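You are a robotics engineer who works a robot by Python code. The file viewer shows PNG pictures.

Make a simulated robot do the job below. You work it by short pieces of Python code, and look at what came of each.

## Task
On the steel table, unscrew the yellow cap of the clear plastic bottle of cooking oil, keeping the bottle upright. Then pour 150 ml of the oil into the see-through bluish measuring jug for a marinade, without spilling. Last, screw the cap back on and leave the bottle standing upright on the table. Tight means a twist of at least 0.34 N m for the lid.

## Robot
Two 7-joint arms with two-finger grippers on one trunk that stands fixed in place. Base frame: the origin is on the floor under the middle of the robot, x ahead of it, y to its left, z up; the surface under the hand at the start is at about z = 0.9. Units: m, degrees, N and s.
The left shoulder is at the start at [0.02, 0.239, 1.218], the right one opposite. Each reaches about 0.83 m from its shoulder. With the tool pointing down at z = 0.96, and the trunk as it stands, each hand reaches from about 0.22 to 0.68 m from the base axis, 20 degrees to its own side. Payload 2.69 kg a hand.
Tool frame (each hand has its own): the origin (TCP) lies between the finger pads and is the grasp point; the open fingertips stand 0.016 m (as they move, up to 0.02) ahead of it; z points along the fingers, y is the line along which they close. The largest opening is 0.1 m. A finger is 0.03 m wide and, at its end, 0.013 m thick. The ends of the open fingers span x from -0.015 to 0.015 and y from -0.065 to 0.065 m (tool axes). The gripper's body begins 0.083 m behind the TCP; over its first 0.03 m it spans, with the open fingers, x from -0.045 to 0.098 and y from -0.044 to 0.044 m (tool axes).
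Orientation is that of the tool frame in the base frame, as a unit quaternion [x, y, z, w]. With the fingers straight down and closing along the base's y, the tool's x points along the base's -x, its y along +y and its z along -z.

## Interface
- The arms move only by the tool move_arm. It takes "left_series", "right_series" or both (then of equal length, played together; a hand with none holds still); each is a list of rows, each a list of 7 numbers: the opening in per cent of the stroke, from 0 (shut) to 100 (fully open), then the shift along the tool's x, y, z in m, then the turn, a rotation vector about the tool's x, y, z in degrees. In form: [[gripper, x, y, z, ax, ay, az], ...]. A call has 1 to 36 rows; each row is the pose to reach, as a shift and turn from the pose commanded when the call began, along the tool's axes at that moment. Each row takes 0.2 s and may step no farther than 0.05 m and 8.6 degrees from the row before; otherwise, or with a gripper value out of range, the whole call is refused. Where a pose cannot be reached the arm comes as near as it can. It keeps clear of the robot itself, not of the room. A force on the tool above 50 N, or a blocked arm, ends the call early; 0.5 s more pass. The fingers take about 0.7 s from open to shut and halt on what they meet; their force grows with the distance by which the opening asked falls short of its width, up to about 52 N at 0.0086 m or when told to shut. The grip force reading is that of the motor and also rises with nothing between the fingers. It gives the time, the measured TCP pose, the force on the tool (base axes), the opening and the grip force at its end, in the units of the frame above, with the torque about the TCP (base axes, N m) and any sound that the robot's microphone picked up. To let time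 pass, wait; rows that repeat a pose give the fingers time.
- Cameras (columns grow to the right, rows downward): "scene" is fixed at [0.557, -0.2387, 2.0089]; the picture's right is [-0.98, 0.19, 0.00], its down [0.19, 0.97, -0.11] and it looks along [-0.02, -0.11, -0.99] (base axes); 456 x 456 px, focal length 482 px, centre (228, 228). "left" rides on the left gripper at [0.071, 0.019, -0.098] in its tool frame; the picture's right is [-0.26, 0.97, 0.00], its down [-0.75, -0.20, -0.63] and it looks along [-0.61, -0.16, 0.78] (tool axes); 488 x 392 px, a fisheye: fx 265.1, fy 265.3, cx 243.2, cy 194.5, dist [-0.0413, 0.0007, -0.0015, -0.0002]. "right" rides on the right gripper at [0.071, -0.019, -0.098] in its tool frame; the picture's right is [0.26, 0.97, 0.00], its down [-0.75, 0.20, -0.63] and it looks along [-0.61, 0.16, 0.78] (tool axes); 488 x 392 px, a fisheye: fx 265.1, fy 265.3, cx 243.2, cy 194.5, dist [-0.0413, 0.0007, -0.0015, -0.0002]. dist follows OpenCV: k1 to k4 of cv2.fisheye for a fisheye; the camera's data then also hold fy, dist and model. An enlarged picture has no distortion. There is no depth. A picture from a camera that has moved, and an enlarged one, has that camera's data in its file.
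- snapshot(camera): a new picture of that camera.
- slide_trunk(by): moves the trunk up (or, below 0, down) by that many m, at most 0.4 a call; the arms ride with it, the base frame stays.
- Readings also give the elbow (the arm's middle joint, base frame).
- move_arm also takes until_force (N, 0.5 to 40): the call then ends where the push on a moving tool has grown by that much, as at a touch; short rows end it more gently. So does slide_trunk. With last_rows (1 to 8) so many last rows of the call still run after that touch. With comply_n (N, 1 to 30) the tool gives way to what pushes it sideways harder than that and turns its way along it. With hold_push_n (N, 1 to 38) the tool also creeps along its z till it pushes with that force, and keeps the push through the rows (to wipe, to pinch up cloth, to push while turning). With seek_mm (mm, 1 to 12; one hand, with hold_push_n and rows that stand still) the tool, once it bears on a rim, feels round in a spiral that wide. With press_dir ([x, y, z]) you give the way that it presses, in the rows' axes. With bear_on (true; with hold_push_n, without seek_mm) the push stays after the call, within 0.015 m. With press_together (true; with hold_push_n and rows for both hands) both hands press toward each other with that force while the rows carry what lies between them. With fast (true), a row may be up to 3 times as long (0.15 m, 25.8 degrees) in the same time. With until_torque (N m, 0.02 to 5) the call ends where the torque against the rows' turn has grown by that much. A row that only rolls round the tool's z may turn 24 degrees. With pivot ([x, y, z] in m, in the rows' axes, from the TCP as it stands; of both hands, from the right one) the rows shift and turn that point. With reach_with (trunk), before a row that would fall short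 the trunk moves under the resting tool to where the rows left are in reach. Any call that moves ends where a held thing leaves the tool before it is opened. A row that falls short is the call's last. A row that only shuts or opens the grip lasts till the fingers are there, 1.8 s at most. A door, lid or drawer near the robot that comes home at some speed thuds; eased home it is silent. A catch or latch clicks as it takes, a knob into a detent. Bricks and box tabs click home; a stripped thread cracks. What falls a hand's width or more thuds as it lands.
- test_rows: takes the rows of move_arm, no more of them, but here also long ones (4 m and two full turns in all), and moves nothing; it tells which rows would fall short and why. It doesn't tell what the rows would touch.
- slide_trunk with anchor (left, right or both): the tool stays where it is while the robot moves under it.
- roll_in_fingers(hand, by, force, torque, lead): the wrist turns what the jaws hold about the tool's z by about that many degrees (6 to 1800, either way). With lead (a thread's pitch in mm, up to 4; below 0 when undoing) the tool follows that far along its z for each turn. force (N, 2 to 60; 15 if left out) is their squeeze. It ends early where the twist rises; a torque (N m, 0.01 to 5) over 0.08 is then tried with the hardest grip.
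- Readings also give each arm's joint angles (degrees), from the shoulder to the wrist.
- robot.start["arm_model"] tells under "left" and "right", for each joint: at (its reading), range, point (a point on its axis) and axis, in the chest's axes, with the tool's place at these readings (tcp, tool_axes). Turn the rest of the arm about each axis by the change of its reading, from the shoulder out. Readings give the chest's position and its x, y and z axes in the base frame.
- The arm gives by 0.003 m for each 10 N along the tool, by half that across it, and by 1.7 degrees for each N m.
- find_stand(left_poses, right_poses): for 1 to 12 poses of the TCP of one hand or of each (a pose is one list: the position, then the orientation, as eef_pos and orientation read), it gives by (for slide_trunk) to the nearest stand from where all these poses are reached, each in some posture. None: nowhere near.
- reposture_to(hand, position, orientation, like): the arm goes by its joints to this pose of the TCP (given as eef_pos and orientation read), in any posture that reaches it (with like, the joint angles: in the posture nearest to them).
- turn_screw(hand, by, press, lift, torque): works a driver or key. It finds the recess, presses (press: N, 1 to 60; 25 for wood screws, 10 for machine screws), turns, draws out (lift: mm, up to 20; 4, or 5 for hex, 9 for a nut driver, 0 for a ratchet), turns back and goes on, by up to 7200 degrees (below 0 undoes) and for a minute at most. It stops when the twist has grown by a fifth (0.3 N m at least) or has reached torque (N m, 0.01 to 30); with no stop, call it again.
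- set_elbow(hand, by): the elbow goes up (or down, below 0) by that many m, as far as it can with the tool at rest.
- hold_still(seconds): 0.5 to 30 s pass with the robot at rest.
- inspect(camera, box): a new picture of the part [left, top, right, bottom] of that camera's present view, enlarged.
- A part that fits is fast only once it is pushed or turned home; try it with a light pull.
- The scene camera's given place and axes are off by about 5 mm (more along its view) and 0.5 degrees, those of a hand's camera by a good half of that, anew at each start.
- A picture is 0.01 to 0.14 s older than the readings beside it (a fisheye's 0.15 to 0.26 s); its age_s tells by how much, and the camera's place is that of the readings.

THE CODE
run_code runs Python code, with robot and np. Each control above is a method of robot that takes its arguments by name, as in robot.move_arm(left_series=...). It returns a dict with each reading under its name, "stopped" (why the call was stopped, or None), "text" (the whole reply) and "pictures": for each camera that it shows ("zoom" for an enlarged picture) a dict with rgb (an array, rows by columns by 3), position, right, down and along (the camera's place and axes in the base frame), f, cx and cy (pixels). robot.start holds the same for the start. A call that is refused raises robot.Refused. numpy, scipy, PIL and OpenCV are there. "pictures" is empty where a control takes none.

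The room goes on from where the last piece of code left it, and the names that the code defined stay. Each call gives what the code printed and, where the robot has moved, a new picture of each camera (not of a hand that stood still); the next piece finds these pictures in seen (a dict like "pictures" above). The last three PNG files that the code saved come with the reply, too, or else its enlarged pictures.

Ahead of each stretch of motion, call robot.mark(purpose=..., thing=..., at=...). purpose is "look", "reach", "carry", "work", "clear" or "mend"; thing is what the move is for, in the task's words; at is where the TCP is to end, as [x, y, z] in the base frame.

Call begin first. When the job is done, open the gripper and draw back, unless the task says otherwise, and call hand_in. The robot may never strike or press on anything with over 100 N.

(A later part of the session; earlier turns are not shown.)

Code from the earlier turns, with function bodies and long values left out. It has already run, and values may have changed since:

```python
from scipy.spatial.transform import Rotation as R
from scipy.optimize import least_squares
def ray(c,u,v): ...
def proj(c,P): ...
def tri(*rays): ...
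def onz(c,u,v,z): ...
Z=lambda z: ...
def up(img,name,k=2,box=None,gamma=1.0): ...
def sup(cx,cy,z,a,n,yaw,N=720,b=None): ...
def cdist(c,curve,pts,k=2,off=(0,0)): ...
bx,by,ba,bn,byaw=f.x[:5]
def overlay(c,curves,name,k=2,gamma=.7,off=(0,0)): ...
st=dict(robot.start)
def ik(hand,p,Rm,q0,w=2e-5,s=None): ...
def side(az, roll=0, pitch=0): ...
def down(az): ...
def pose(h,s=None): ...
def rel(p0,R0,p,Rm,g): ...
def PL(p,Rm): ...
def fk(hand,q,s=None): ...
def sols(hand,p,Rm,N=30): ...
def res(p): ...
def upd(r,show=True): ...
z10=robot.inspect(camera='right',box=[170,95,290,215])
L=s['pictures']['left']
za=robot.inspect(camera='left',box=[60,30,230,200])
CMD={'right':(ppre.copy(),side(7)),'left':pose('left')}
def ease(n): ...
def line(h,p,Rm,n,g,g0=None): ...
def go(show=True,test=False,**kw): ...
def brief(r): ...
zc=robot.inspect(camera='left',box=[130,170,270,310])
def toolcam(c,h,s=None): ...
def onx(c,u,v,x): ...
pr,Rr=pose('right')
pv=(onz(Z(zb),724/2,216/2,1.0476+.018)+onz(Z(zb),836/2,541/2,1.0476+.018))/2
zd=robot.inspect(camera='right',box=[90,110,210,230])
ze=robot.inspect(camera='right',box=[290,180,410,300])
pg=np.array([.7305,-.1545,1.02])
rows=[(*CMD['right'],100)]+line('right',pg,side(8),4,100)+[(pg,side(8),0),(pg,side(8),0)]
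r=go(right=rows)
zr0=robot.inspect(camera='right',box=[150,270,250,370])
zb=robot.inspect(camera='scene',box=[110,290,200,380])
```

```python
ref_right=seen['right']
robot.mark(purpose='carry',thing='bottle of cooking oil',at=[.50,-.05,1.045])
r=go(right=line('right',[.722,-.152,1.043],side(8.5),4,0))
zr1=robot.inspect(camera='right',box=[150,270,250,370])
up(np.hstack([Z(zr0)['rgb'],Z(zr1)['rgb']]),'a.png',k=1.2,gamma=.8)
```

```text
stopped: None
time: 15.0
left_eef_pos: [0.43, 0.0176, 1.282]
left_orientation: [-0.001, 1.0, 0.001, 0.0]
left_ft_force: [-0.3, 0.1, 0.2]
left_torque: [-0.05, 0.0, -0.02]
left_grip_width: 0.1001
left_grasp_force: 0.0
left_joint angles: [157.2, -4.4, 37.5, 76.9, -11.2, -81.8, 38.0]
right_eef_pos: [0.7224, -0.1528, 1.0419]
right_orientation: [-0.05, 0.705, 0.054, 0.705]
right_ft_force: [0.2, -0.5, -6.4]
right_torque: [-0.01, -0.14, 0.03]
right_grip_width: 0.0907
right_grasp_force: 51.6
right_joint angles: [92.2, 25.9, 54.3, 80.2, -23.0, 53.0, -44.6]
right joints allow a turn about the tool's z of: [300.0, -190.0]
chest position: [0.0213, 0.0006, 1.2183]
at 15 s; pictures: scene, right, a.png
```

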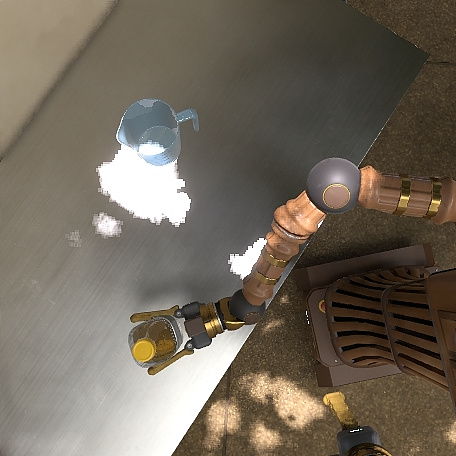

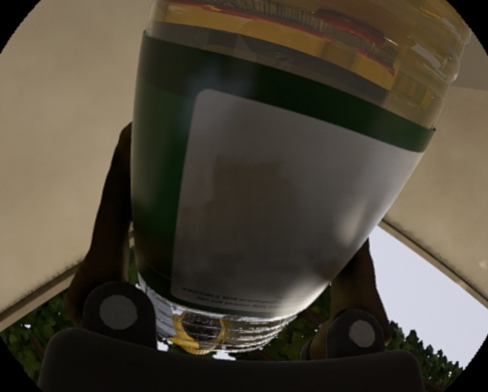

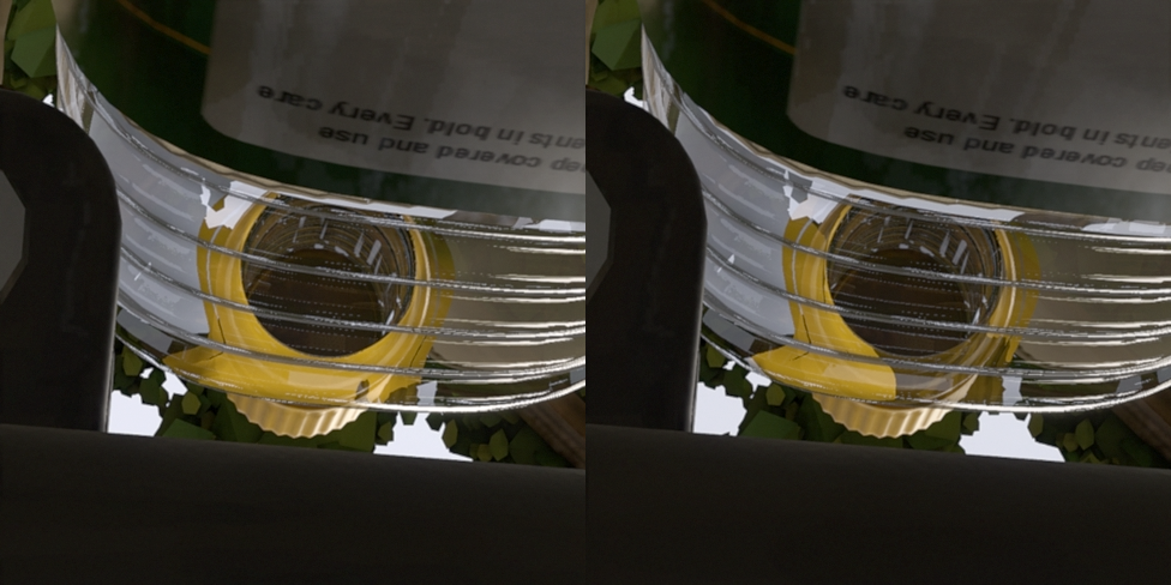

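```python
E=[onz(Z(za),u/2,v/2,.9) for u,v in [(0,222),(240,347),(690,583),(975,728)]]+[onz(L,u/2,v/2,.9) for u,v in [(400,245),(560,333),(680,400)]]
E=np.array(E);print(E);edge=np.polyfit(E[:,0],E[:,1],1);print(edge)
inside=lambda x,y:(np.polyval(edge,x)-y)/np.hypot(1,edge[0])
for dz in (0,.1,.16):
    s2=dict(st);s2['chest position']=np.array(st['chest position'])+[.0172*dz,0,dz]
    for xy in [(.54,-.05),(.55,-.06),(.56,-.06),(.57,-.05),(.58,-.05),(.59,-.04),(.575,-.065),(.6,-.03)]:
        o=[ik('left',np.array([*xy,z]),down(0),st['left_joint angles'],s=s2) for z in (1.175,1.225)]
        print(dz,xy,round(inside(*xy),3),[(a.round(0),round(b,4)) for a,b in o])
for xy in [(.55,-.06),(.56,-.06),(.57,-.05),(.58,-.05),(.59,-.04),(.575,-.065),(.6,-.03)]:
    print(xy,robot.find_stand(left_poses=[PL([*xy,1.175],down(0)),PL([*xy,1.225],down(0))])['text'])
```

```text
[[ 0.269  -0.3654  0.9   ]
 [ 0.33   -0.305   0.9   ]
 [ 0.4724 -0.1652  0.9   ]
 [ 0.5855 -0.0507  0.9   ]
 [ 0.5359 -0.098   0.9   ]
 [ 0.6799  0.0342  0.9   ]
 [ 0.815   0.1661  0.9   ]]
[ 0.9738 -0.625 ]
0 (0.54, -0.05) -0.035 [(array([129., -19.,  32.,  43., -15., -84.,  36.]), np.float64(0.0)), (array([128., -21.,  33.,  30., -15., -95.,  34.]), np.float64(0.0))]
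0 (0.55, -0.06) -0.021 [(array([124., -22.,  32.,  32., -16., -89.,  35.]), np.float64(0.0)), (array([ 117.,  -23.,   62.,   13.,  -47., -105.,   36.]), np.float64(0.0032))]
0 (0.56, -0.06) -0.014 [(array([118., -23.,  37.,  21., -23., -95.,  35.]), np.float64(0.0001)), (array([ 116.,  -23.,   63.,   12.,  -50., -104.,   35.]), np.float64(0.009))]
0 (0.57, -0.05) -0.014 [(array([113., -23.,  46.,  14., -35., -99.,  33.]), np.float64(0.0011)), (array([ 117.,  -23.,   47.,   11.,  -34., -102.,   32.]), np.float64(0.0115))]
0 (0.58, -0.05) -0.007 [(array([112., -23.,  50.,  12., -40., -99.,  32.]), np.float64(0.007)), (array([ 117.,  -23.,   42.,   11.,  -29., -101.,   31.]), np.float64(0.0175))]
0 (0.59, -0.04) -0.007 [(array([112., -23.,  35.,  11., -25., -98.,  30.]), np.float64(0.0099)), (array([ 118.,  -23.,   30.,   11.,  -18., -100.,   29.]), np.float64(0.0203))]
0 (0.575, -0.065) -0.0 [(array([ 110.,  -23.,   70.,   12.,  -59., -100.,   35.]), np.float64(0.009)), (array([ 116.,  -23.,   63.,   11.,  -50., -102.,   34.]), np.float64(0.0194))]
0 (0.6, -0.03) -0.008 [(array([113., -22.,  29.,  11., -20., -97.,  28.]), np.float64(0.0129)), (array([117., -22.,  30.,  11., -18., -99.,  28.]), np.float64(0.0233))]
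0.1 (0.54, -0.05) -0.035 [(array([125., -19.,  30.,  55., -16., -68.,  38.]), np.float64(0.0)), (array([128., -18.,  32.,  51., -15., -75.,  37.]), np.float64(0.0))]
0.1 (0.55, -0.06) -0.021 [(array([121., -21.,  30.,  48., -17., -72.,  38.]), np.float64(0.0)), (array([124., -21.,  31.,  43., -16., -79.,  37.]), np.float64(0.0))]
0.1 (0.56, -0.06) -0.014 [(array([118., -21.,  29.,  43., -17., -75.,  37.]), np.float64(0.0)), (array([121., -21.,  31.,  37., -17., -82.,  36.]), np.float64(0.0))]
0.1 (0.57, -0.05) -0.014 [(array([117., -21.,  29.,  40., -18., -76.,  35.]), np.float64(0.0)), (array([119., -21.,  30.,  34., -17., -84.,  34.]), np.float64(0.0))]
0.1 (0.58, -0.05) -0.007 [(array([113., -22.,  28.,  33., -19., -80.,  34.]), np.float64(0.0)), (array([114., -23.,  29.,  24., -18., -88.,  32.]), np.float64(0.0001))]
0.1 (0.59, -0.04) -0.007 [(array([111., -21.,  28.,  28., -20., -82.,  32.]), np.float64(0.0001)), (array([110., -23.,  32.,  15., -23., -93.,  30.]), np.float64(0.0003))]
0.1 (0.575, -0.065) -0.0 [(array([112., -23.,  31.,  30., -22., -81.,  36.]), np.float64(0.0001)), (array([110., -23.,  45.,  19., -35., -92.,  36.]), np.float64(0.0003))]
0.1 (0.6, -0.03) -0.008 [(array([108., -21.,  27.,  21., -20., -85.,  30.]), np.float64(0.0001)), (array([108., -23.,  28.,  11., -20., -94.,  28.]), np.float64(0.0032))]
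0.16 (0.54, -0.05) -0.035 [(array([120., -20.,  28.,  58., -18., -61.,  39.]), np.float64(0.0)), (array([124., -19.,  30.,  57., -17., -67.,  39.]), np.float64(0.0))]
0.16 (0.55, -0.06) -0.021 [(array([116., -21.,  28.,  51., -18., -65.,  39.]), np.float64(0.0)), (array([121., -21.,  30.,  50., -17., -70.,  38.]), np.float64(0.0))]
0.16 (0.56, -0.06) -0.014 [(array([114., -22.,  28.,  46., -19., -67.,  38.]), np.float64(0.0)), (array([118., -21.,  29.,  44., -18., -73.,  37.]), np.float64(0.0))]
0.16 (0.57, -0.05) -0.014 [(array([112., -21.,  27.,  43., -19., -69.,  36.]), np.float64(0.0)), (array([117., -20.,  29.,  42., -18., -74.,  36.]), np.float64(0.0))]
0.16 (0.58, -0.05) -0.007 [(array([109., -21.,  27.,  37., -20., -72.,  35.]), np.float64(0.0)), (array([114., -21.,  28.,  35., -19., -78.,  34.]), np.float64(0.0))]
0.16 (0.59, -0.04) -0.007 [(array([107., -21.,  27.,  33., -21., -74.,  33.]), np.float64(0.0)), (array([111., -21.,  28.,  31., -20., -79.,  33.]), np.float64(0.0))]
0.16 (0.575, -0.065) -0.0 [(array([108., -23.,  29.,  35., -22., -73.,  37.]), np.float64(0.0)), (array([112., -23.,  29.,  32., -20., -79.,  36.]), np.float64(0.0))]
0.16 (0.6, -0.03) -0.008 [(array([105., -20.,  26.,  29., -21., -76.,  31.]), np.float64(0.0001)), (array([109., -21.,  27.,  26., -20., -82.,  31.]), np.float64(0.0001))]
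(0.55, -0.06) by: None
(0.56, -0.06) by: None
(0.57, -0.05) by: None
(0.58, -0.05) by: None
(0.59, -0.04) by: None
(0.575, -0.065) by: None
(0.6, -0.03) by: None
at 15 s; pictures: scene
```

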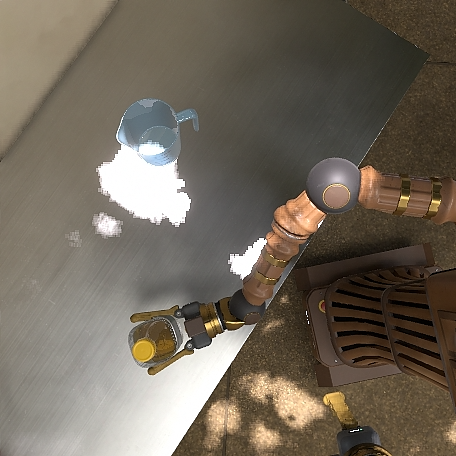

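```python
AX=np.array([0,0,-.0185])  # bottle axis point in the right tool frame
def trap(n,a=.2):
    t=(np.arange(n)+.5)/n;v=np.minimum(1,np.minimum(t,1-t)/a);return np.cumsum(v)/v.sum()
def line(h,p,Rm,n,g,g0=None,prof=None):
    p0,R0=CMD[h];rv=R.from_matrix(R0.T@Rm).as_rotvec();g0=g if g0 is None else g0
    return [(p0+(np.array(p)-p0)*s,R0@R.from_rotvec(rv*s).as_matrix(),g0+(g-g0)*s) for s in (ease(n) if prof is None else prof)]
for xy in [(.51,-.05),(.52,-.055),(.53,-.06),(.54,-.06)]:
    rows=[rel(*CMD['left'],np.array([.48,-.02,1.27]),down(-90),60),rel(*CMD['left'],np.array([*xy,1.235]),down(-178),60),rel(*CMD['left'],np.array([*xy,1.185]),down(-178),60)]
    for a in(-78,22,125): rows.append(rel(*CMD['left'],np.array([*xy,1.19]),down(a),60))
    rows.append(rel(*CMD['left'],np.array([*xy,1.23]),down(125),60))
    print(xy,robot.test_rows(left_series=rows)['text'],ik('left',np.array([*xy,1.235]),down(0),st['left_joint angles'])[0].round(0))
```

```text
(0.51, -0.05) every row is in reach [137. -18.  35.  46. -13. -89.  37.]
(0.52, -0.055) every row is in reach [134. -20.  34.  39. -13. -92.  37.]
(0.53, -0.06) left hand would fall short: row 2 (row 2: joint 2 at its end (1 is at the shoulder); short by 0.009 m and 8.0 degrees; the last pose is in reach with the trunk moved by 0.05 m; with reach_with the robot looks for a place from which the rows are in reach) [129. -22.  34.  30. -14. -96.  36.]
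(0.54, -0.06) left hand would fall short: row 2, 7 (row 2: joint 2 at its end (1 is at the shoulder); short by 0.021 m and 22.0 degrees; the last pose is in reach with the trunk moved by 0.05 m; with reach_with the robot looks for a place from which the rows are in reach) [ 121.  -23.   47.   17.  -31. -103.   36.]
at 15 s; pictures: scene
```

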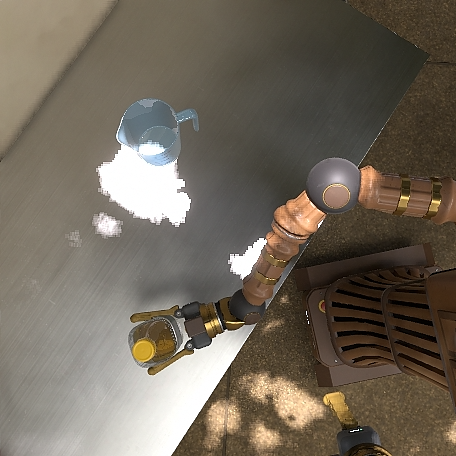

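```python
WXY=np.array([.505,-.045]);RW=side(28);PW=np.array([*WXY,1.032])-RW@AX
n=27
rr=line('right',PW,RW,n,0,prof=trap(n,.35));ll=line('left',[*WXY,1.235],down(-177),n,56,100,prof=trap(n,.17))
print(go(left=ll,right=rr,test=True))
robot.mark(purpose='carry',thing='bottle of cooking oil, to the left hand',at=list(map(float,PW)))
r=go(left=ll,right=rr)
```

```text
left 27 max step 0.004799660009179228 7.890478323828114
right 27 max step 0.013196713264844784 1.1097560975609824
every row is in reach
stopped: None
time: 21.6
left_eef_pos: [0.5028, -0.045, 1.2344]
left_orientation: [1.0, 0.026, 0.0, 0.0]
left_ft_force: [-0.4, -0.2, 0.2]
left_torque: [-0.06, -0.03, 0.01]
left_grip_width: 0.0566
left_grasp_force: 0.1
left_joint angles: [126.9, -6.7, 68.1, 50.7, -46.9, -95.1, -125.0]
right_eef_pos: [0.5201, -0.0363, 1.0327]
right_orientation: [-0.17, 0.687, 0.171, 0.686]
right_ft_force: [-0.1, -1.4, -7.4]
right_torque: [0.05, -0.12, 0.01]
right_grip_width: 0.0907
right_grasp_force: 51.5
right_joint angles: [91.8, 29.7, 51.6, 119.1, -32.9, 71.1, -54.9]
left joints allow a turn about the tool's z of: [40.0, -220.0]
right joints allow a turn about the tool's z of: [320.0, -170.0]
chest position: [0.0211, -0.0005, 1.216]
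at 22 s; pictures: scene, right, left
```

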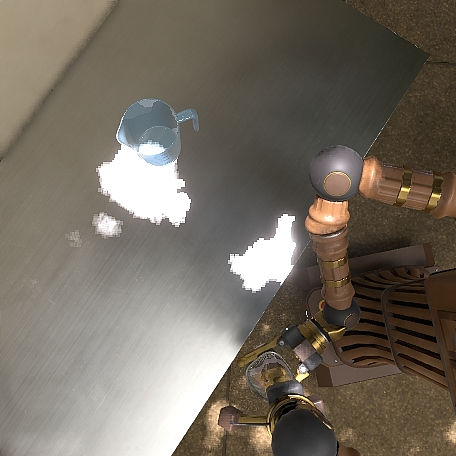

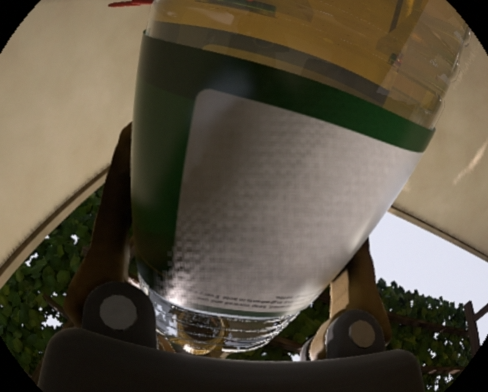

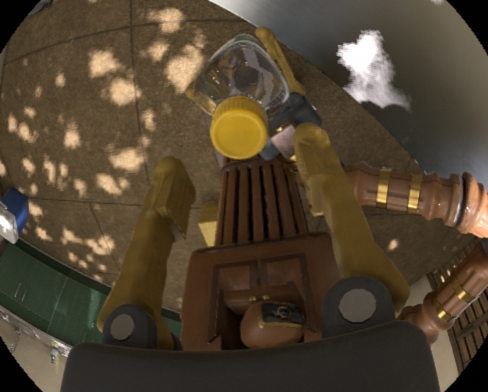

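```python
zf=robot.inspect(camera='left',box=[195,82,285,172])
zg=robot.inspect(camera='left',box=[140,80,350,290])
zh=robot.inspect(camera='scene',box=[230,330,320,420])
pr,Rr=pose('right');capP=pr+Rr@(AX+[-.158,0,0]);print(capP)
overlay(Z(zf),[sup(*capP,.0178,2,0),sup(*(capP-[0,0,.02]),.0178,2,0)],'a.png');up(Z(zg)['rgb'],'b.png',gamma=.7);up(Z(zh)['rgb'],'c.png',gamma=.7)
```

```text
[ 0.504  -0.0451  1.1907]
at 22 s; pictures: a.png, b.png, c.png
```

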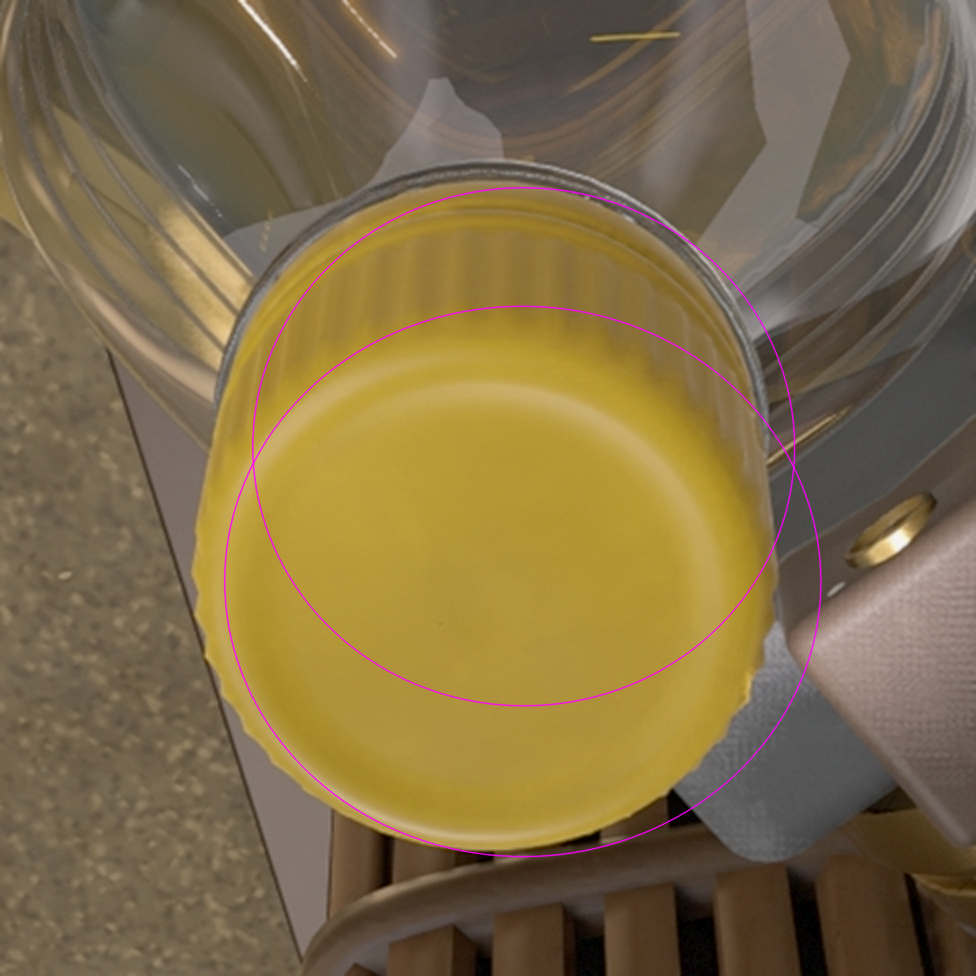

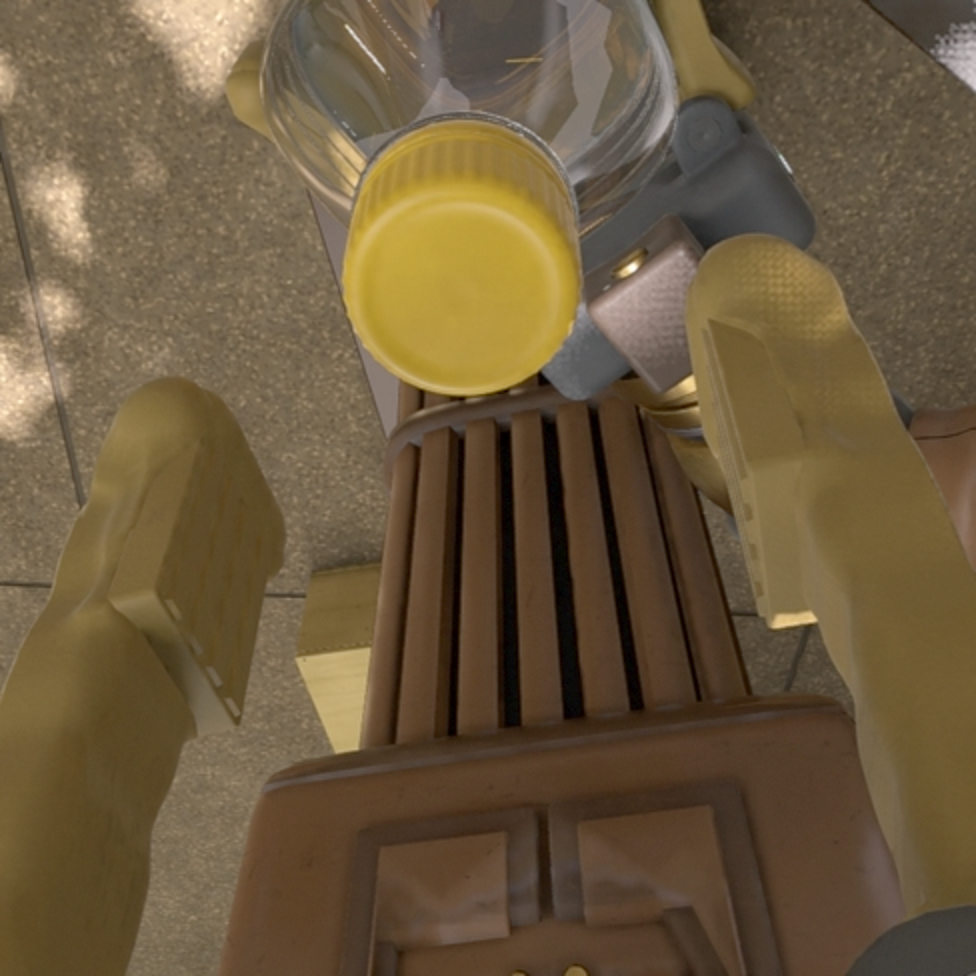

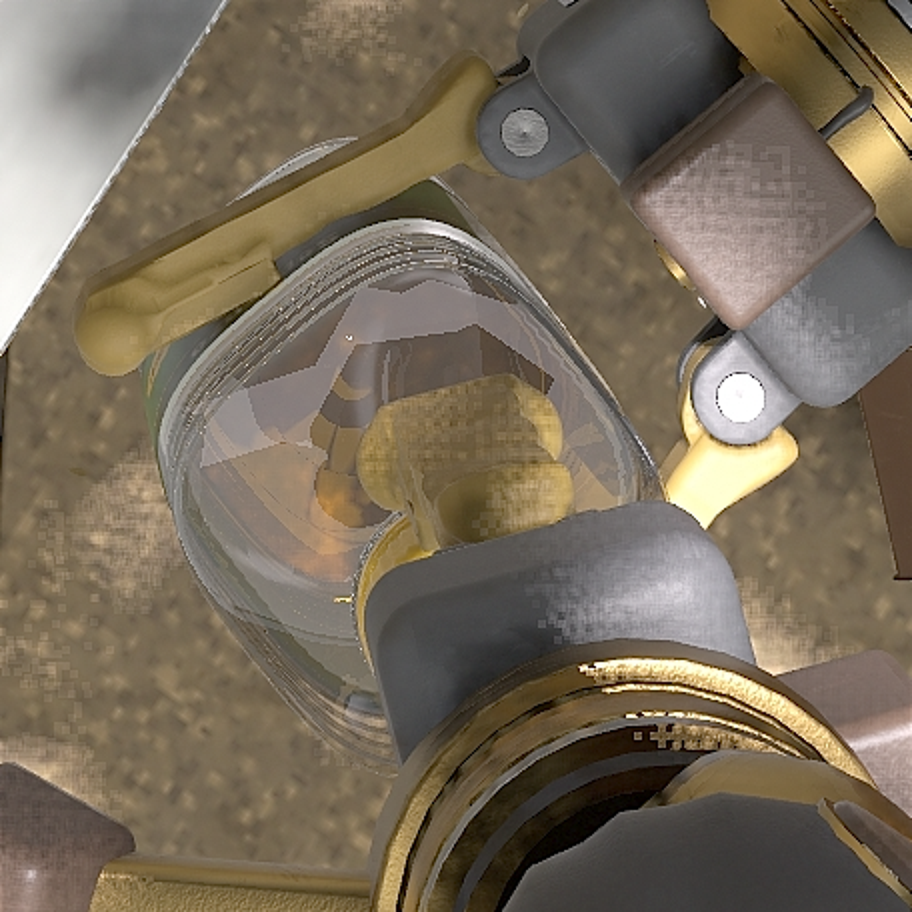

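```python
cg=toolcam(Z(zg),'left');cf=toolcam(Z(zf),'left');print(cg['position'])
zi=robot.inspect(camera='left',box=[95,295,155,355]);zj=robot.inspect(camera='left',box=[327,275,387,335])
up(np.hstack([Z(zi)['rgb'],Z(zj)['rgb']]),'a.png',k=1,gamma=.6)
for zz in(-.022,-.024,-.026):
    q=np.array([onz(cg,u/2,v/2,zz) for u,v in [(155,592),(238,724),(745,462),(772,630)]]);print(zz,q.ravel(),q.mean(0))
cl=toolcam(seen['left'],'left')
print([onz(cl,u,v,-.077) for u,v in[(122,327),(357,305)]])
TOP=[(193,575),(205,655),(242,730),(303,795),(380,835),(490,850),(600,832),(680,785),(730,725),(765,655),(778,585)]
BOT=[(230,390),(262,320),(330,252),(410,217),(490,211),(570,224),(650,260),(720,330),(755,400)]
def fitc(c,pts,z=None,r=None,x0=(0,0,.045,.0175)):
    def res(p): return cdist(c,sup(p[0],p[1],p[2] if z is None else z,p[2] if r is None else r,2,0),pts)
    f=least_squares(res,[x0[0],x0[1],x0[2] if z is None else x0[3]],x_scale=.01);return f.x,np.std(f.fun)
for zz in(.044,.046,.048): print('top',zz,fitc(cf,TOP,z=zz))
for zz in(.061,.063,.065): print('bot',zz,fitc(cf,BOT,z=zz))
pl,Rl=pose('left');print('expected',Rl.T@(capP-pl), 'cmd-meas',Rl.T@(CMD['left'][0]-pl))
for a in(220,260,290): print(a,robot.test_rows(left_series=[[56,0,0,.042,0,0,0]]+[[56,0,0,.042,0,0,-a*k/15] for k in range(1,16)])['text'])
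```

```text
[ 0.069   0.0188 -0.0993]
-0.022 [ 0.0099 -0.0299 -0.022  -0.0102 -0.0297 -0.022   0.0106  0.0273 -0.022
 -0.0107  0.0277 -0.022 ] [-0.0001 -0.0011 -0.022 ]
-0.024 [ 0.0114 -0.0286 -0.024  -0.0081 -0.0284 -0.024   0.0121  0.0271 -0.024
 -0.0087  0.0275 -0.024 ] [ 0.0017 -0.0006 -0.024 ]
-0.026 [ 0.0129 -0.0273 -0.026  -0.0061 -0.0272 -0.026   0.0136  0.0269 -0.026
 -0.0066  0.0273 -0.026 ] [ 0.0035 -0.0001 -0.026 ]
[array([ 0.0163, -0.0285, -0.077 ]), array([ 0.017 ,  0.0292, -0.077 ])]
top 0.044 (array([ 0.0016, -0.0021,  0.0175]), np.float64(0.8089131871317257))
top 0.046 (array([ 0.0006, -0.0024,  0.0177]), np.float64(0.8089131871303961))
top 0.048 (array([-0.0003, -0.0027,  0.0179]), np.float64(0.8089131871314751))
bot 0.061 (array([ 0.0013, -0.0021,  0.0179]), np.float64(1.0374329008479384))
bot 0.063 (array([ 0.0005, -0.0023,  0.0181]), np.float64(1.0374329008478957))
bot 0.065 (array([-0.0004, -0.0026,  0.0183]), np.float64(1.0374329008487737))
expected [0.0012 0.0002 0.0437] cmd-meas [ 0.0022  0.0001 -0.0006]
220 every row is in reach
260 every row is in reach
290 every row is in reach
at 22 s; pictures: scene, a.png
```

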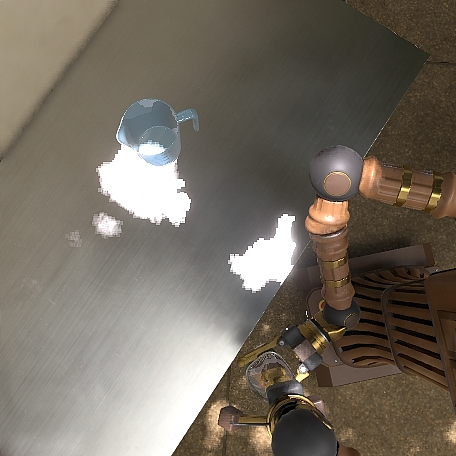

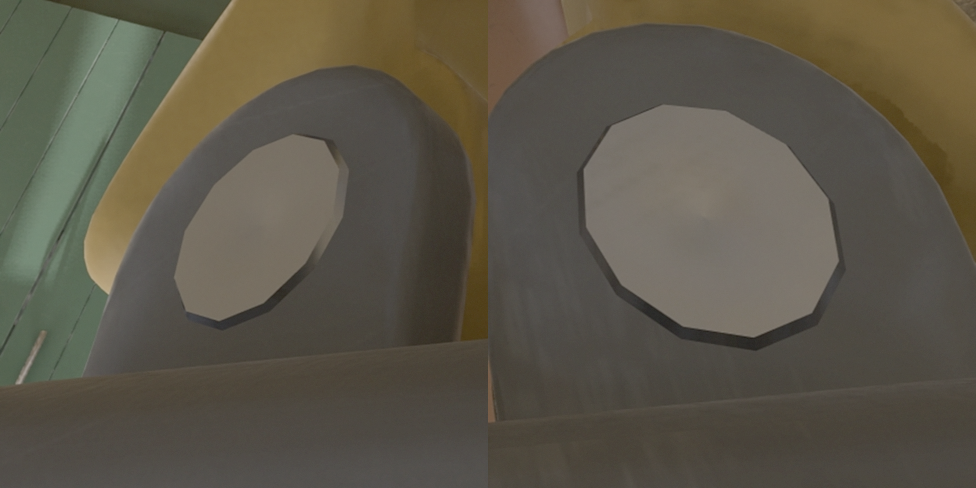

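```python
print(onx(cg,707/2,318/2,.0106),onx(cg,197/2,450/2,.0099))
print(onx(cg,760/2,234/2,.006),onx(cg,175/2,377/2,.006),onx(cg,686/2,320/2,.0),onx(cg,285/2,535/2,-.008))
```

```text
[0.0106 0.0283 0.0045] [ 0.0099 -0.0309  0.0027]
[0.006  0.0387 0.0305] [ 0.006  -0.0423  0.0305] [0.     0.0274 0.024 ] [-0.008  -0.0279  0.0075]
at 22 s; pictures: none, as the robot has not moved
```

```python
PC=pl+Rl@np.array([.002,-.0012,.0435]);print(PC)
robot.mark(purpose='reach',thing='yellow cap',at=list(map(float,PC)))
r=go(left=line('left',PC,down(-177),5,48,56)+[(PC,down(-177),0),(PC,down(-177),0)])
zg2=robot.inspect(camera='left',box=[170,100,320,250]);up(Z(zg2)['rgb'],'a.png',gamma=.7)
```

```text
[ 0.5047 -0.0437  1.1909]
stopped: None
time: 24.3
left_eef_pos: [0.5019, -0.0445, 1.1903]
left_orientation: [1.0, 0.024, -0.001, -0.002]
left_ft_force: [0.6, 0.4, 0.3]
left_mean force: [0.71, 0.66, -0.23]
left_torque: [0.03, -0.15, -0.02]
left_grip_width: 0.0354
left_grasp_force: 51.5
left_joint angles: [124.9, -4.7, 66.0, 58.1, -47.8, -88.7, -122.5]
right_eef_pos: [0.5197, -0.0361, 1.0325]
right_orientation: [-0.17, 0.686, 0.17, 0.686]
right_ft_force: [-0.6, -0.6, -4.3]
right_mean force: [-0.92, -0.58, -4.47]
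right_torque: [0.05, -0.08, -0.01]
right_grip_width: 0.0907
right_grasp_force: 51.9
right_joint angles: [91.8, 29.7, 51.6, 119.2, -33.0, 71.2, -54.9]
left joints allow a turn about the tool's z of: [50.0, -200.0]
chest position: [0.0211, -0.0005, 1.216]
at 24 s; pictures: scene, right, left, a.png
```

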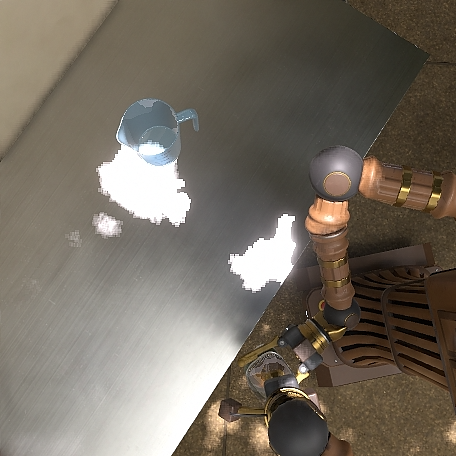

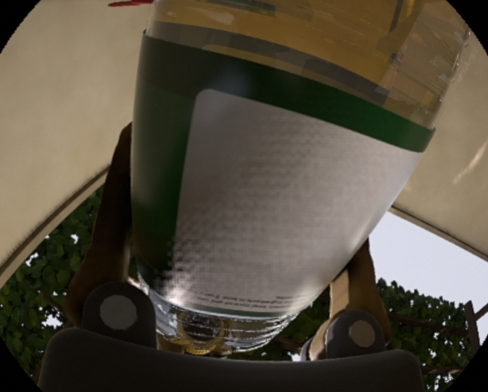

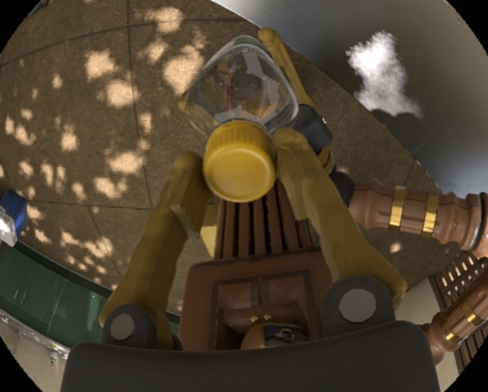

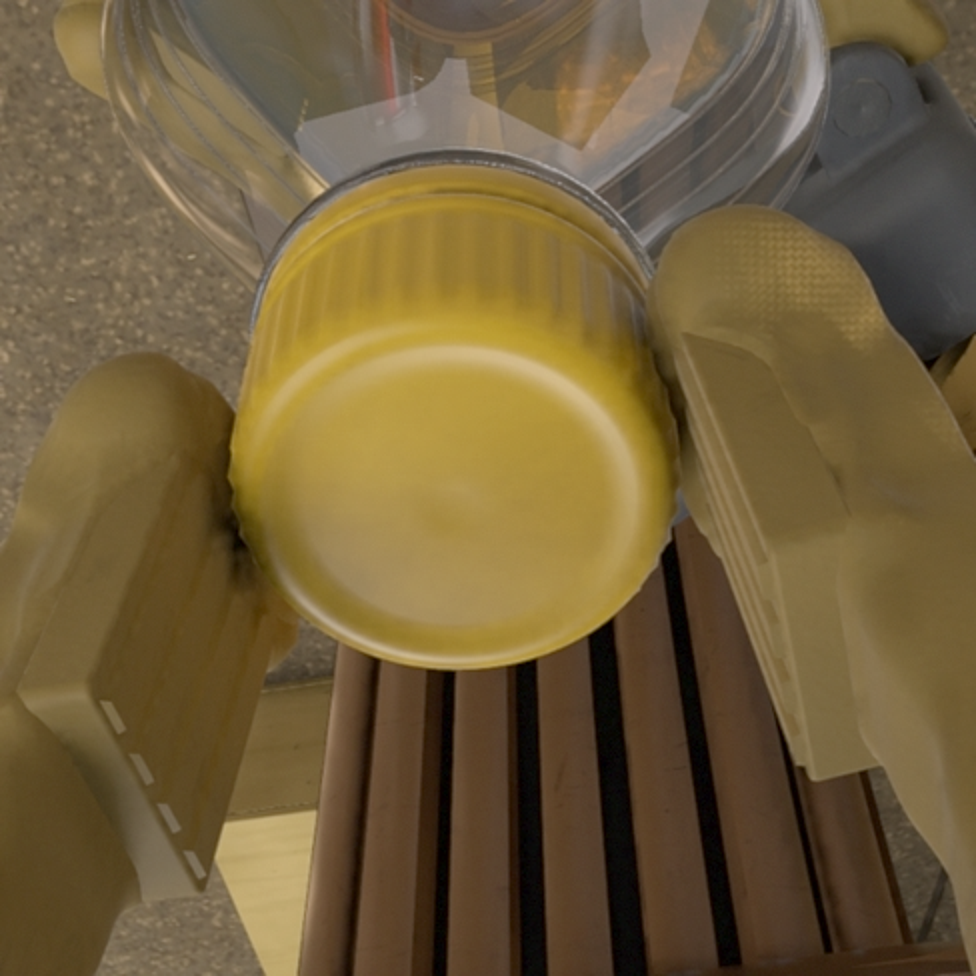

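```python
c2=toolcam(Z(zg2),'left')
TOP2=[(230,480),(240,530),(270,585),(320,630),(390,661),(465,670),(540,658),(610,622),(655,565),(677,505)]
BOT2=[(252,350),(272,290),(320,235),(380,203),(460,191),(540,206),(600,245),(640,300)]
print(fitc(c2,TOP2,r=.0176,x0=(0,0,.002,0)),fitc(c2,BOT2,r=.0178,x0=(0,0,.018,0)))
print(fitc(cf,TOP,r=.0176),fitc(cf,BOT,r=.0178,x0=(0,0,.06,0)))
for a in(200,240,280): print(a,robot.test_rows(left_series=[[0,0,0,-.003*k/15,0,0,-a*k/15] for k in range(1,16)])['text'])
```

```text
(array([ 0.0022, -0.0011,  0.004 ]), np.float64(0.670691809149894)) (array([ 0.0023, -0.0013,  0.0224]), np.float64(0.3932294874366787))
(array([ 0.001 , -0.0023,  0.0452]), np.float64(0.808913187150891)) (array([ 0.0016, -0.002 ,  0.0603]), np.float64(1.0374329008115593))
200 every row is in reach
240 every row is in reach
280 every row is in reach
at 24 s; pictures: scene
```

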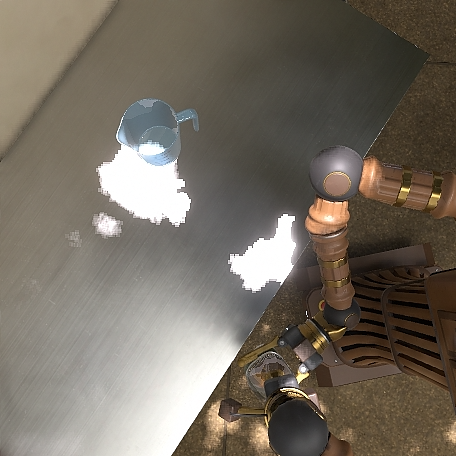

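```python
def roll(ang,dz,n,g,piv=(0,0,0),prof=None,**kw):
    piv=np.array(piv,float);rows=[]
    for s in (trap(n,.2) if prof is None else prof):
        Rz=R.from_euler('z',ang*s,degrees=True).as_matrix();t=piv-Rz@piv+[0,0,dz*s]
        rows.append([float(g),*map(float,t),0.,0.,float(ang*s)])
    r=upd(robot.move_arm(left_series=rows,**kw),False)
    p0,R0=CMD['left'];CMD['left']=(p0+R0@t,R0@Rz) if not r['stopped'] else pose('left')
    brief(r);return r
ST_GRIP=dict(st);CMD_GRIP=dict(CMD)
robot.mark(purpose='work',thing='yellow cap',at=list(map(float,PC+[0,0,.003])))
try: r=roll(-280,-.003,20,0,piv=(.002,0,0))
except robot.Refused as e:
    print('refused',e); r=roll(-275,-.003,36,0,piv=(.002,0,0),prof=trap(36,.1))
zg3=robot.inspect(camera='left',box=[170,100,320,250]);up(Z(zg3)['rgb'],'a.png',gamma=.7)
```

```text
stopped: None
time: 28.9
left_eef_pos: [0.5038, -0.0407, 1.1956]
left_orientation: [0.781, -0.624, 0.0, -0.001]
left_ft_force: [1.2, -0.8, 0.1]
left_torque: [-0.03, 0.01, -0.01]
left_grip_width: 0.0354
left_grasp_force: 50.9
left_joint angles: [138.9, -15.3, 34.8, 58.3, -13.1, -79.2, 141.0]
right_eef_pos: [0.5207, -0.0353, 1.0317]
right_orientation: [-0.17, 0.686, 0.17, 0.686]
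right_ft_force: [0.2, 0.6, -6.5]
right_torque: [0.02, -0.17, -0.03]
right_grip_width: 0.0907
right_grasp_force: 51.6
right_joint angles: [91.7, 29.5, 51.5, 119.0, -33.0, 71.2, -54.9]
left joints allow a turn about the tool's z of: [330.0, -10.0]
chest position: [0.0228, -0.0001, 1.2178]
at 29 s; pictures: scene, right, left, a.png
```

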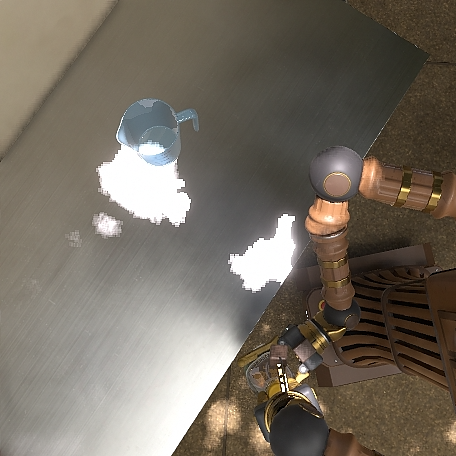

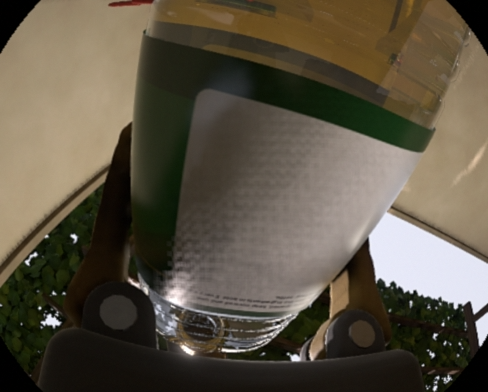

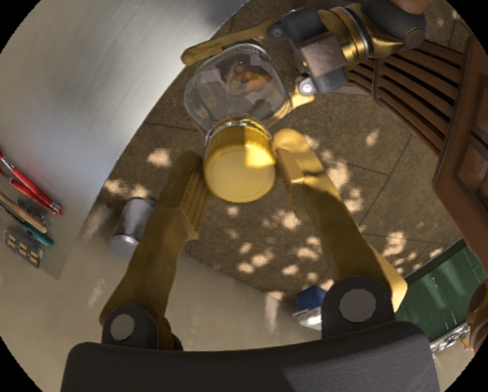

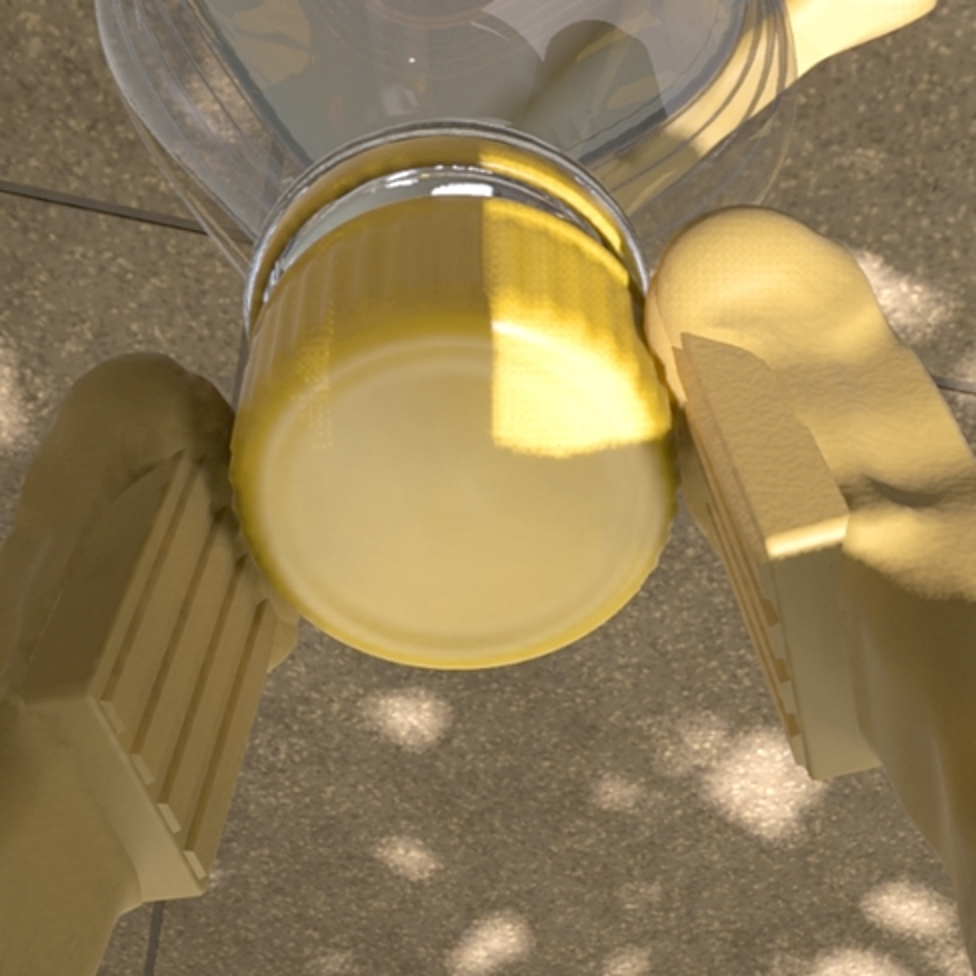

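```python
ST_OFF=dict(st);CMD_OFF=dict(CMD)
pu=CMD['left'][0]+[0,0,.035]
robot.mark(purpose='carry',thing='yellow cap',at=list(map(float,pu)))
r=go(left=line('left',pu,CMD['left'][1],10,0),until_force=5)
zg4=robot.inspect(camera='left',box=[170,70,320,220]);up(Z(zg4)['rgb'],'a.png',gamma=.7)
```

```text
stopped: None
time: 32.0
left_eef_pos: [0.5038, -0.0405, 1.2296]
left_orientation: [0.781, -0.624, -0.001, -0.001]
left_ft_force: [0.8, 0.7, 0.7]
left_torque: [0.02, -0.02, -0.03]
left_grip_width: 0.0354
left_grasp_force: 50.8
left_joint angles: [139.4, -16.0, 34.8, 51.9, -12.1, -85.7, 139.9]
right_eef_pos: [0.521, -0.0355, 1.0317]
right_orientation: [-0.17, 0.688, 0.172, 0.684]
right_ft_force: [-0.5, -0.1, -7.2]
right_torque: [0.07, -0.12, 0.0]
right_grip_width: 0.0907
right_grasp_force: 51.5
right_joint angles: [91.8, 29.6, 51.6, 119.1, -32.8, 71.0, -54.8]
left joints allow a turn about the tool's z of: [320.0, 0.0]
chest position: [0.0229, -0.0002, 1.2178]
at 32 s; pictures: scene, right, left, a.png
```

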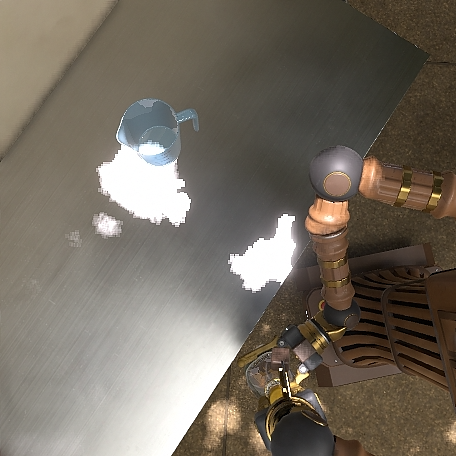

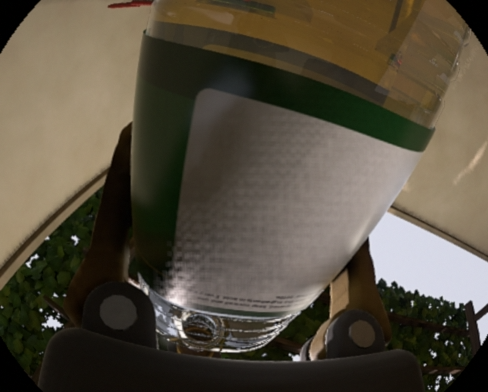

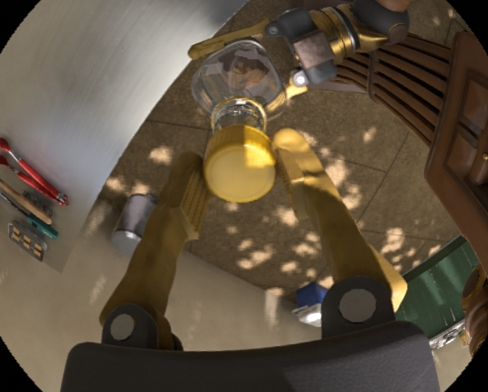

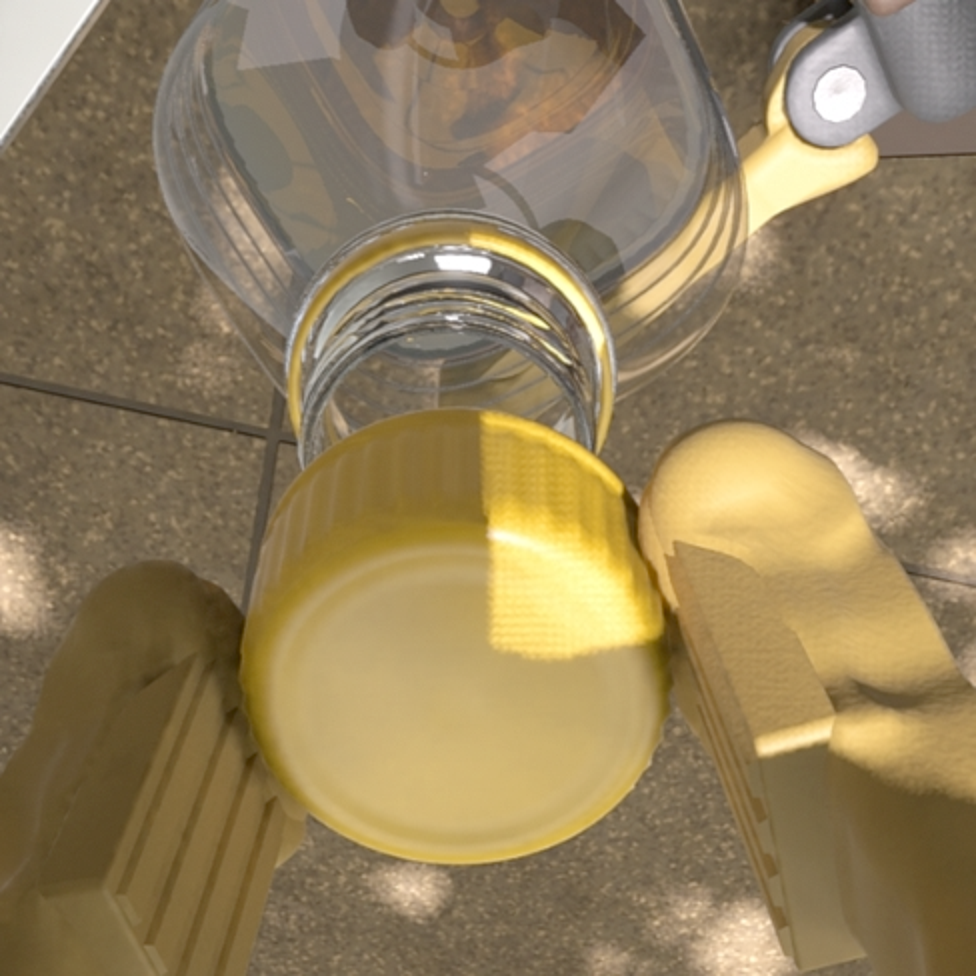

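```python
ST_HOV=dict(st);CMD_HOV=dict(CMD)
hs=[0,.003,.012,.185,.195,.205,.215,.225,.235,.243,.25,.275]
aa=[0,.032,.0385,.0385,.037,.0335,.0285,.0232,.018,.0148,.0138,.0138]
nn=[3,3,3.05,3.05,2.9,2.7,2.45,2.25,2.1,2,2,2]
overlay(Z(z10),[sup(bx,by,.9+h,a+.001,n,byaw) for h,a,n in zip(hs,aa,nn) if h>.1]+[sup(bx,by,1.043,.0395,3,byaw)],'a.png')
g=np.arange(-.0395,.04,.001);X,Y,H=np.meshgrid(g,g,np.arange(.0005,.275,.001),indexing='ij')
A=np.interp(H,hs,aa);N=np.interp(H,hs,nn);m=(np.abs(X)/A)**N+(np.abs(Y)/A)**N<1
X,Y,H=X[m],Y[m],H[m];print('full',len(X)/1000,'oil',(H<.143).sum()/1000)
def vol(th,head=0):
    t=np.radians(th);return ((H-.275)*np.cos(t)-(X-.0138)*np.sin(t)<head).sum()/1000
for th in range(60,87,2):print(th,vol(th),vol(th,.003))
for k in range(3):
    r=upd(robot.hold_still(seconds=1.0),False);print(r['right_mean force'],r['left_mean force'],r['right_torque'])
```

```text
full 1135.312 oil 727.02
60 1110.198 1119.974
62 1101.504 1113.466
64 1090.508 1104.656
66 1076.876 1093.334
68 1060.1 1078.958
70 1039.262 1061.186
72 1013.192 1038.378
74 979.78 1009.306
76 936.176 971.55
78 877.432 919.608
80 797.192 846.886
82 704.678 757.132
84 608.83 662.008
86 513.06 565.768
[-0.22, 0.13, -6.93] [0.1, 0.06, 0.24] [0.1, -0.11, -0.01]
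[0.02, 0.09, -6.81] [0.07, 0.04, -0.13] [0.02, -0.09, 0.03]
[0.01, -0.07, -6.85] [0.11, -0.15, -0.42] [0.05, -0.09, 0.0]
at 35 s; pictures: scene, a.png
```

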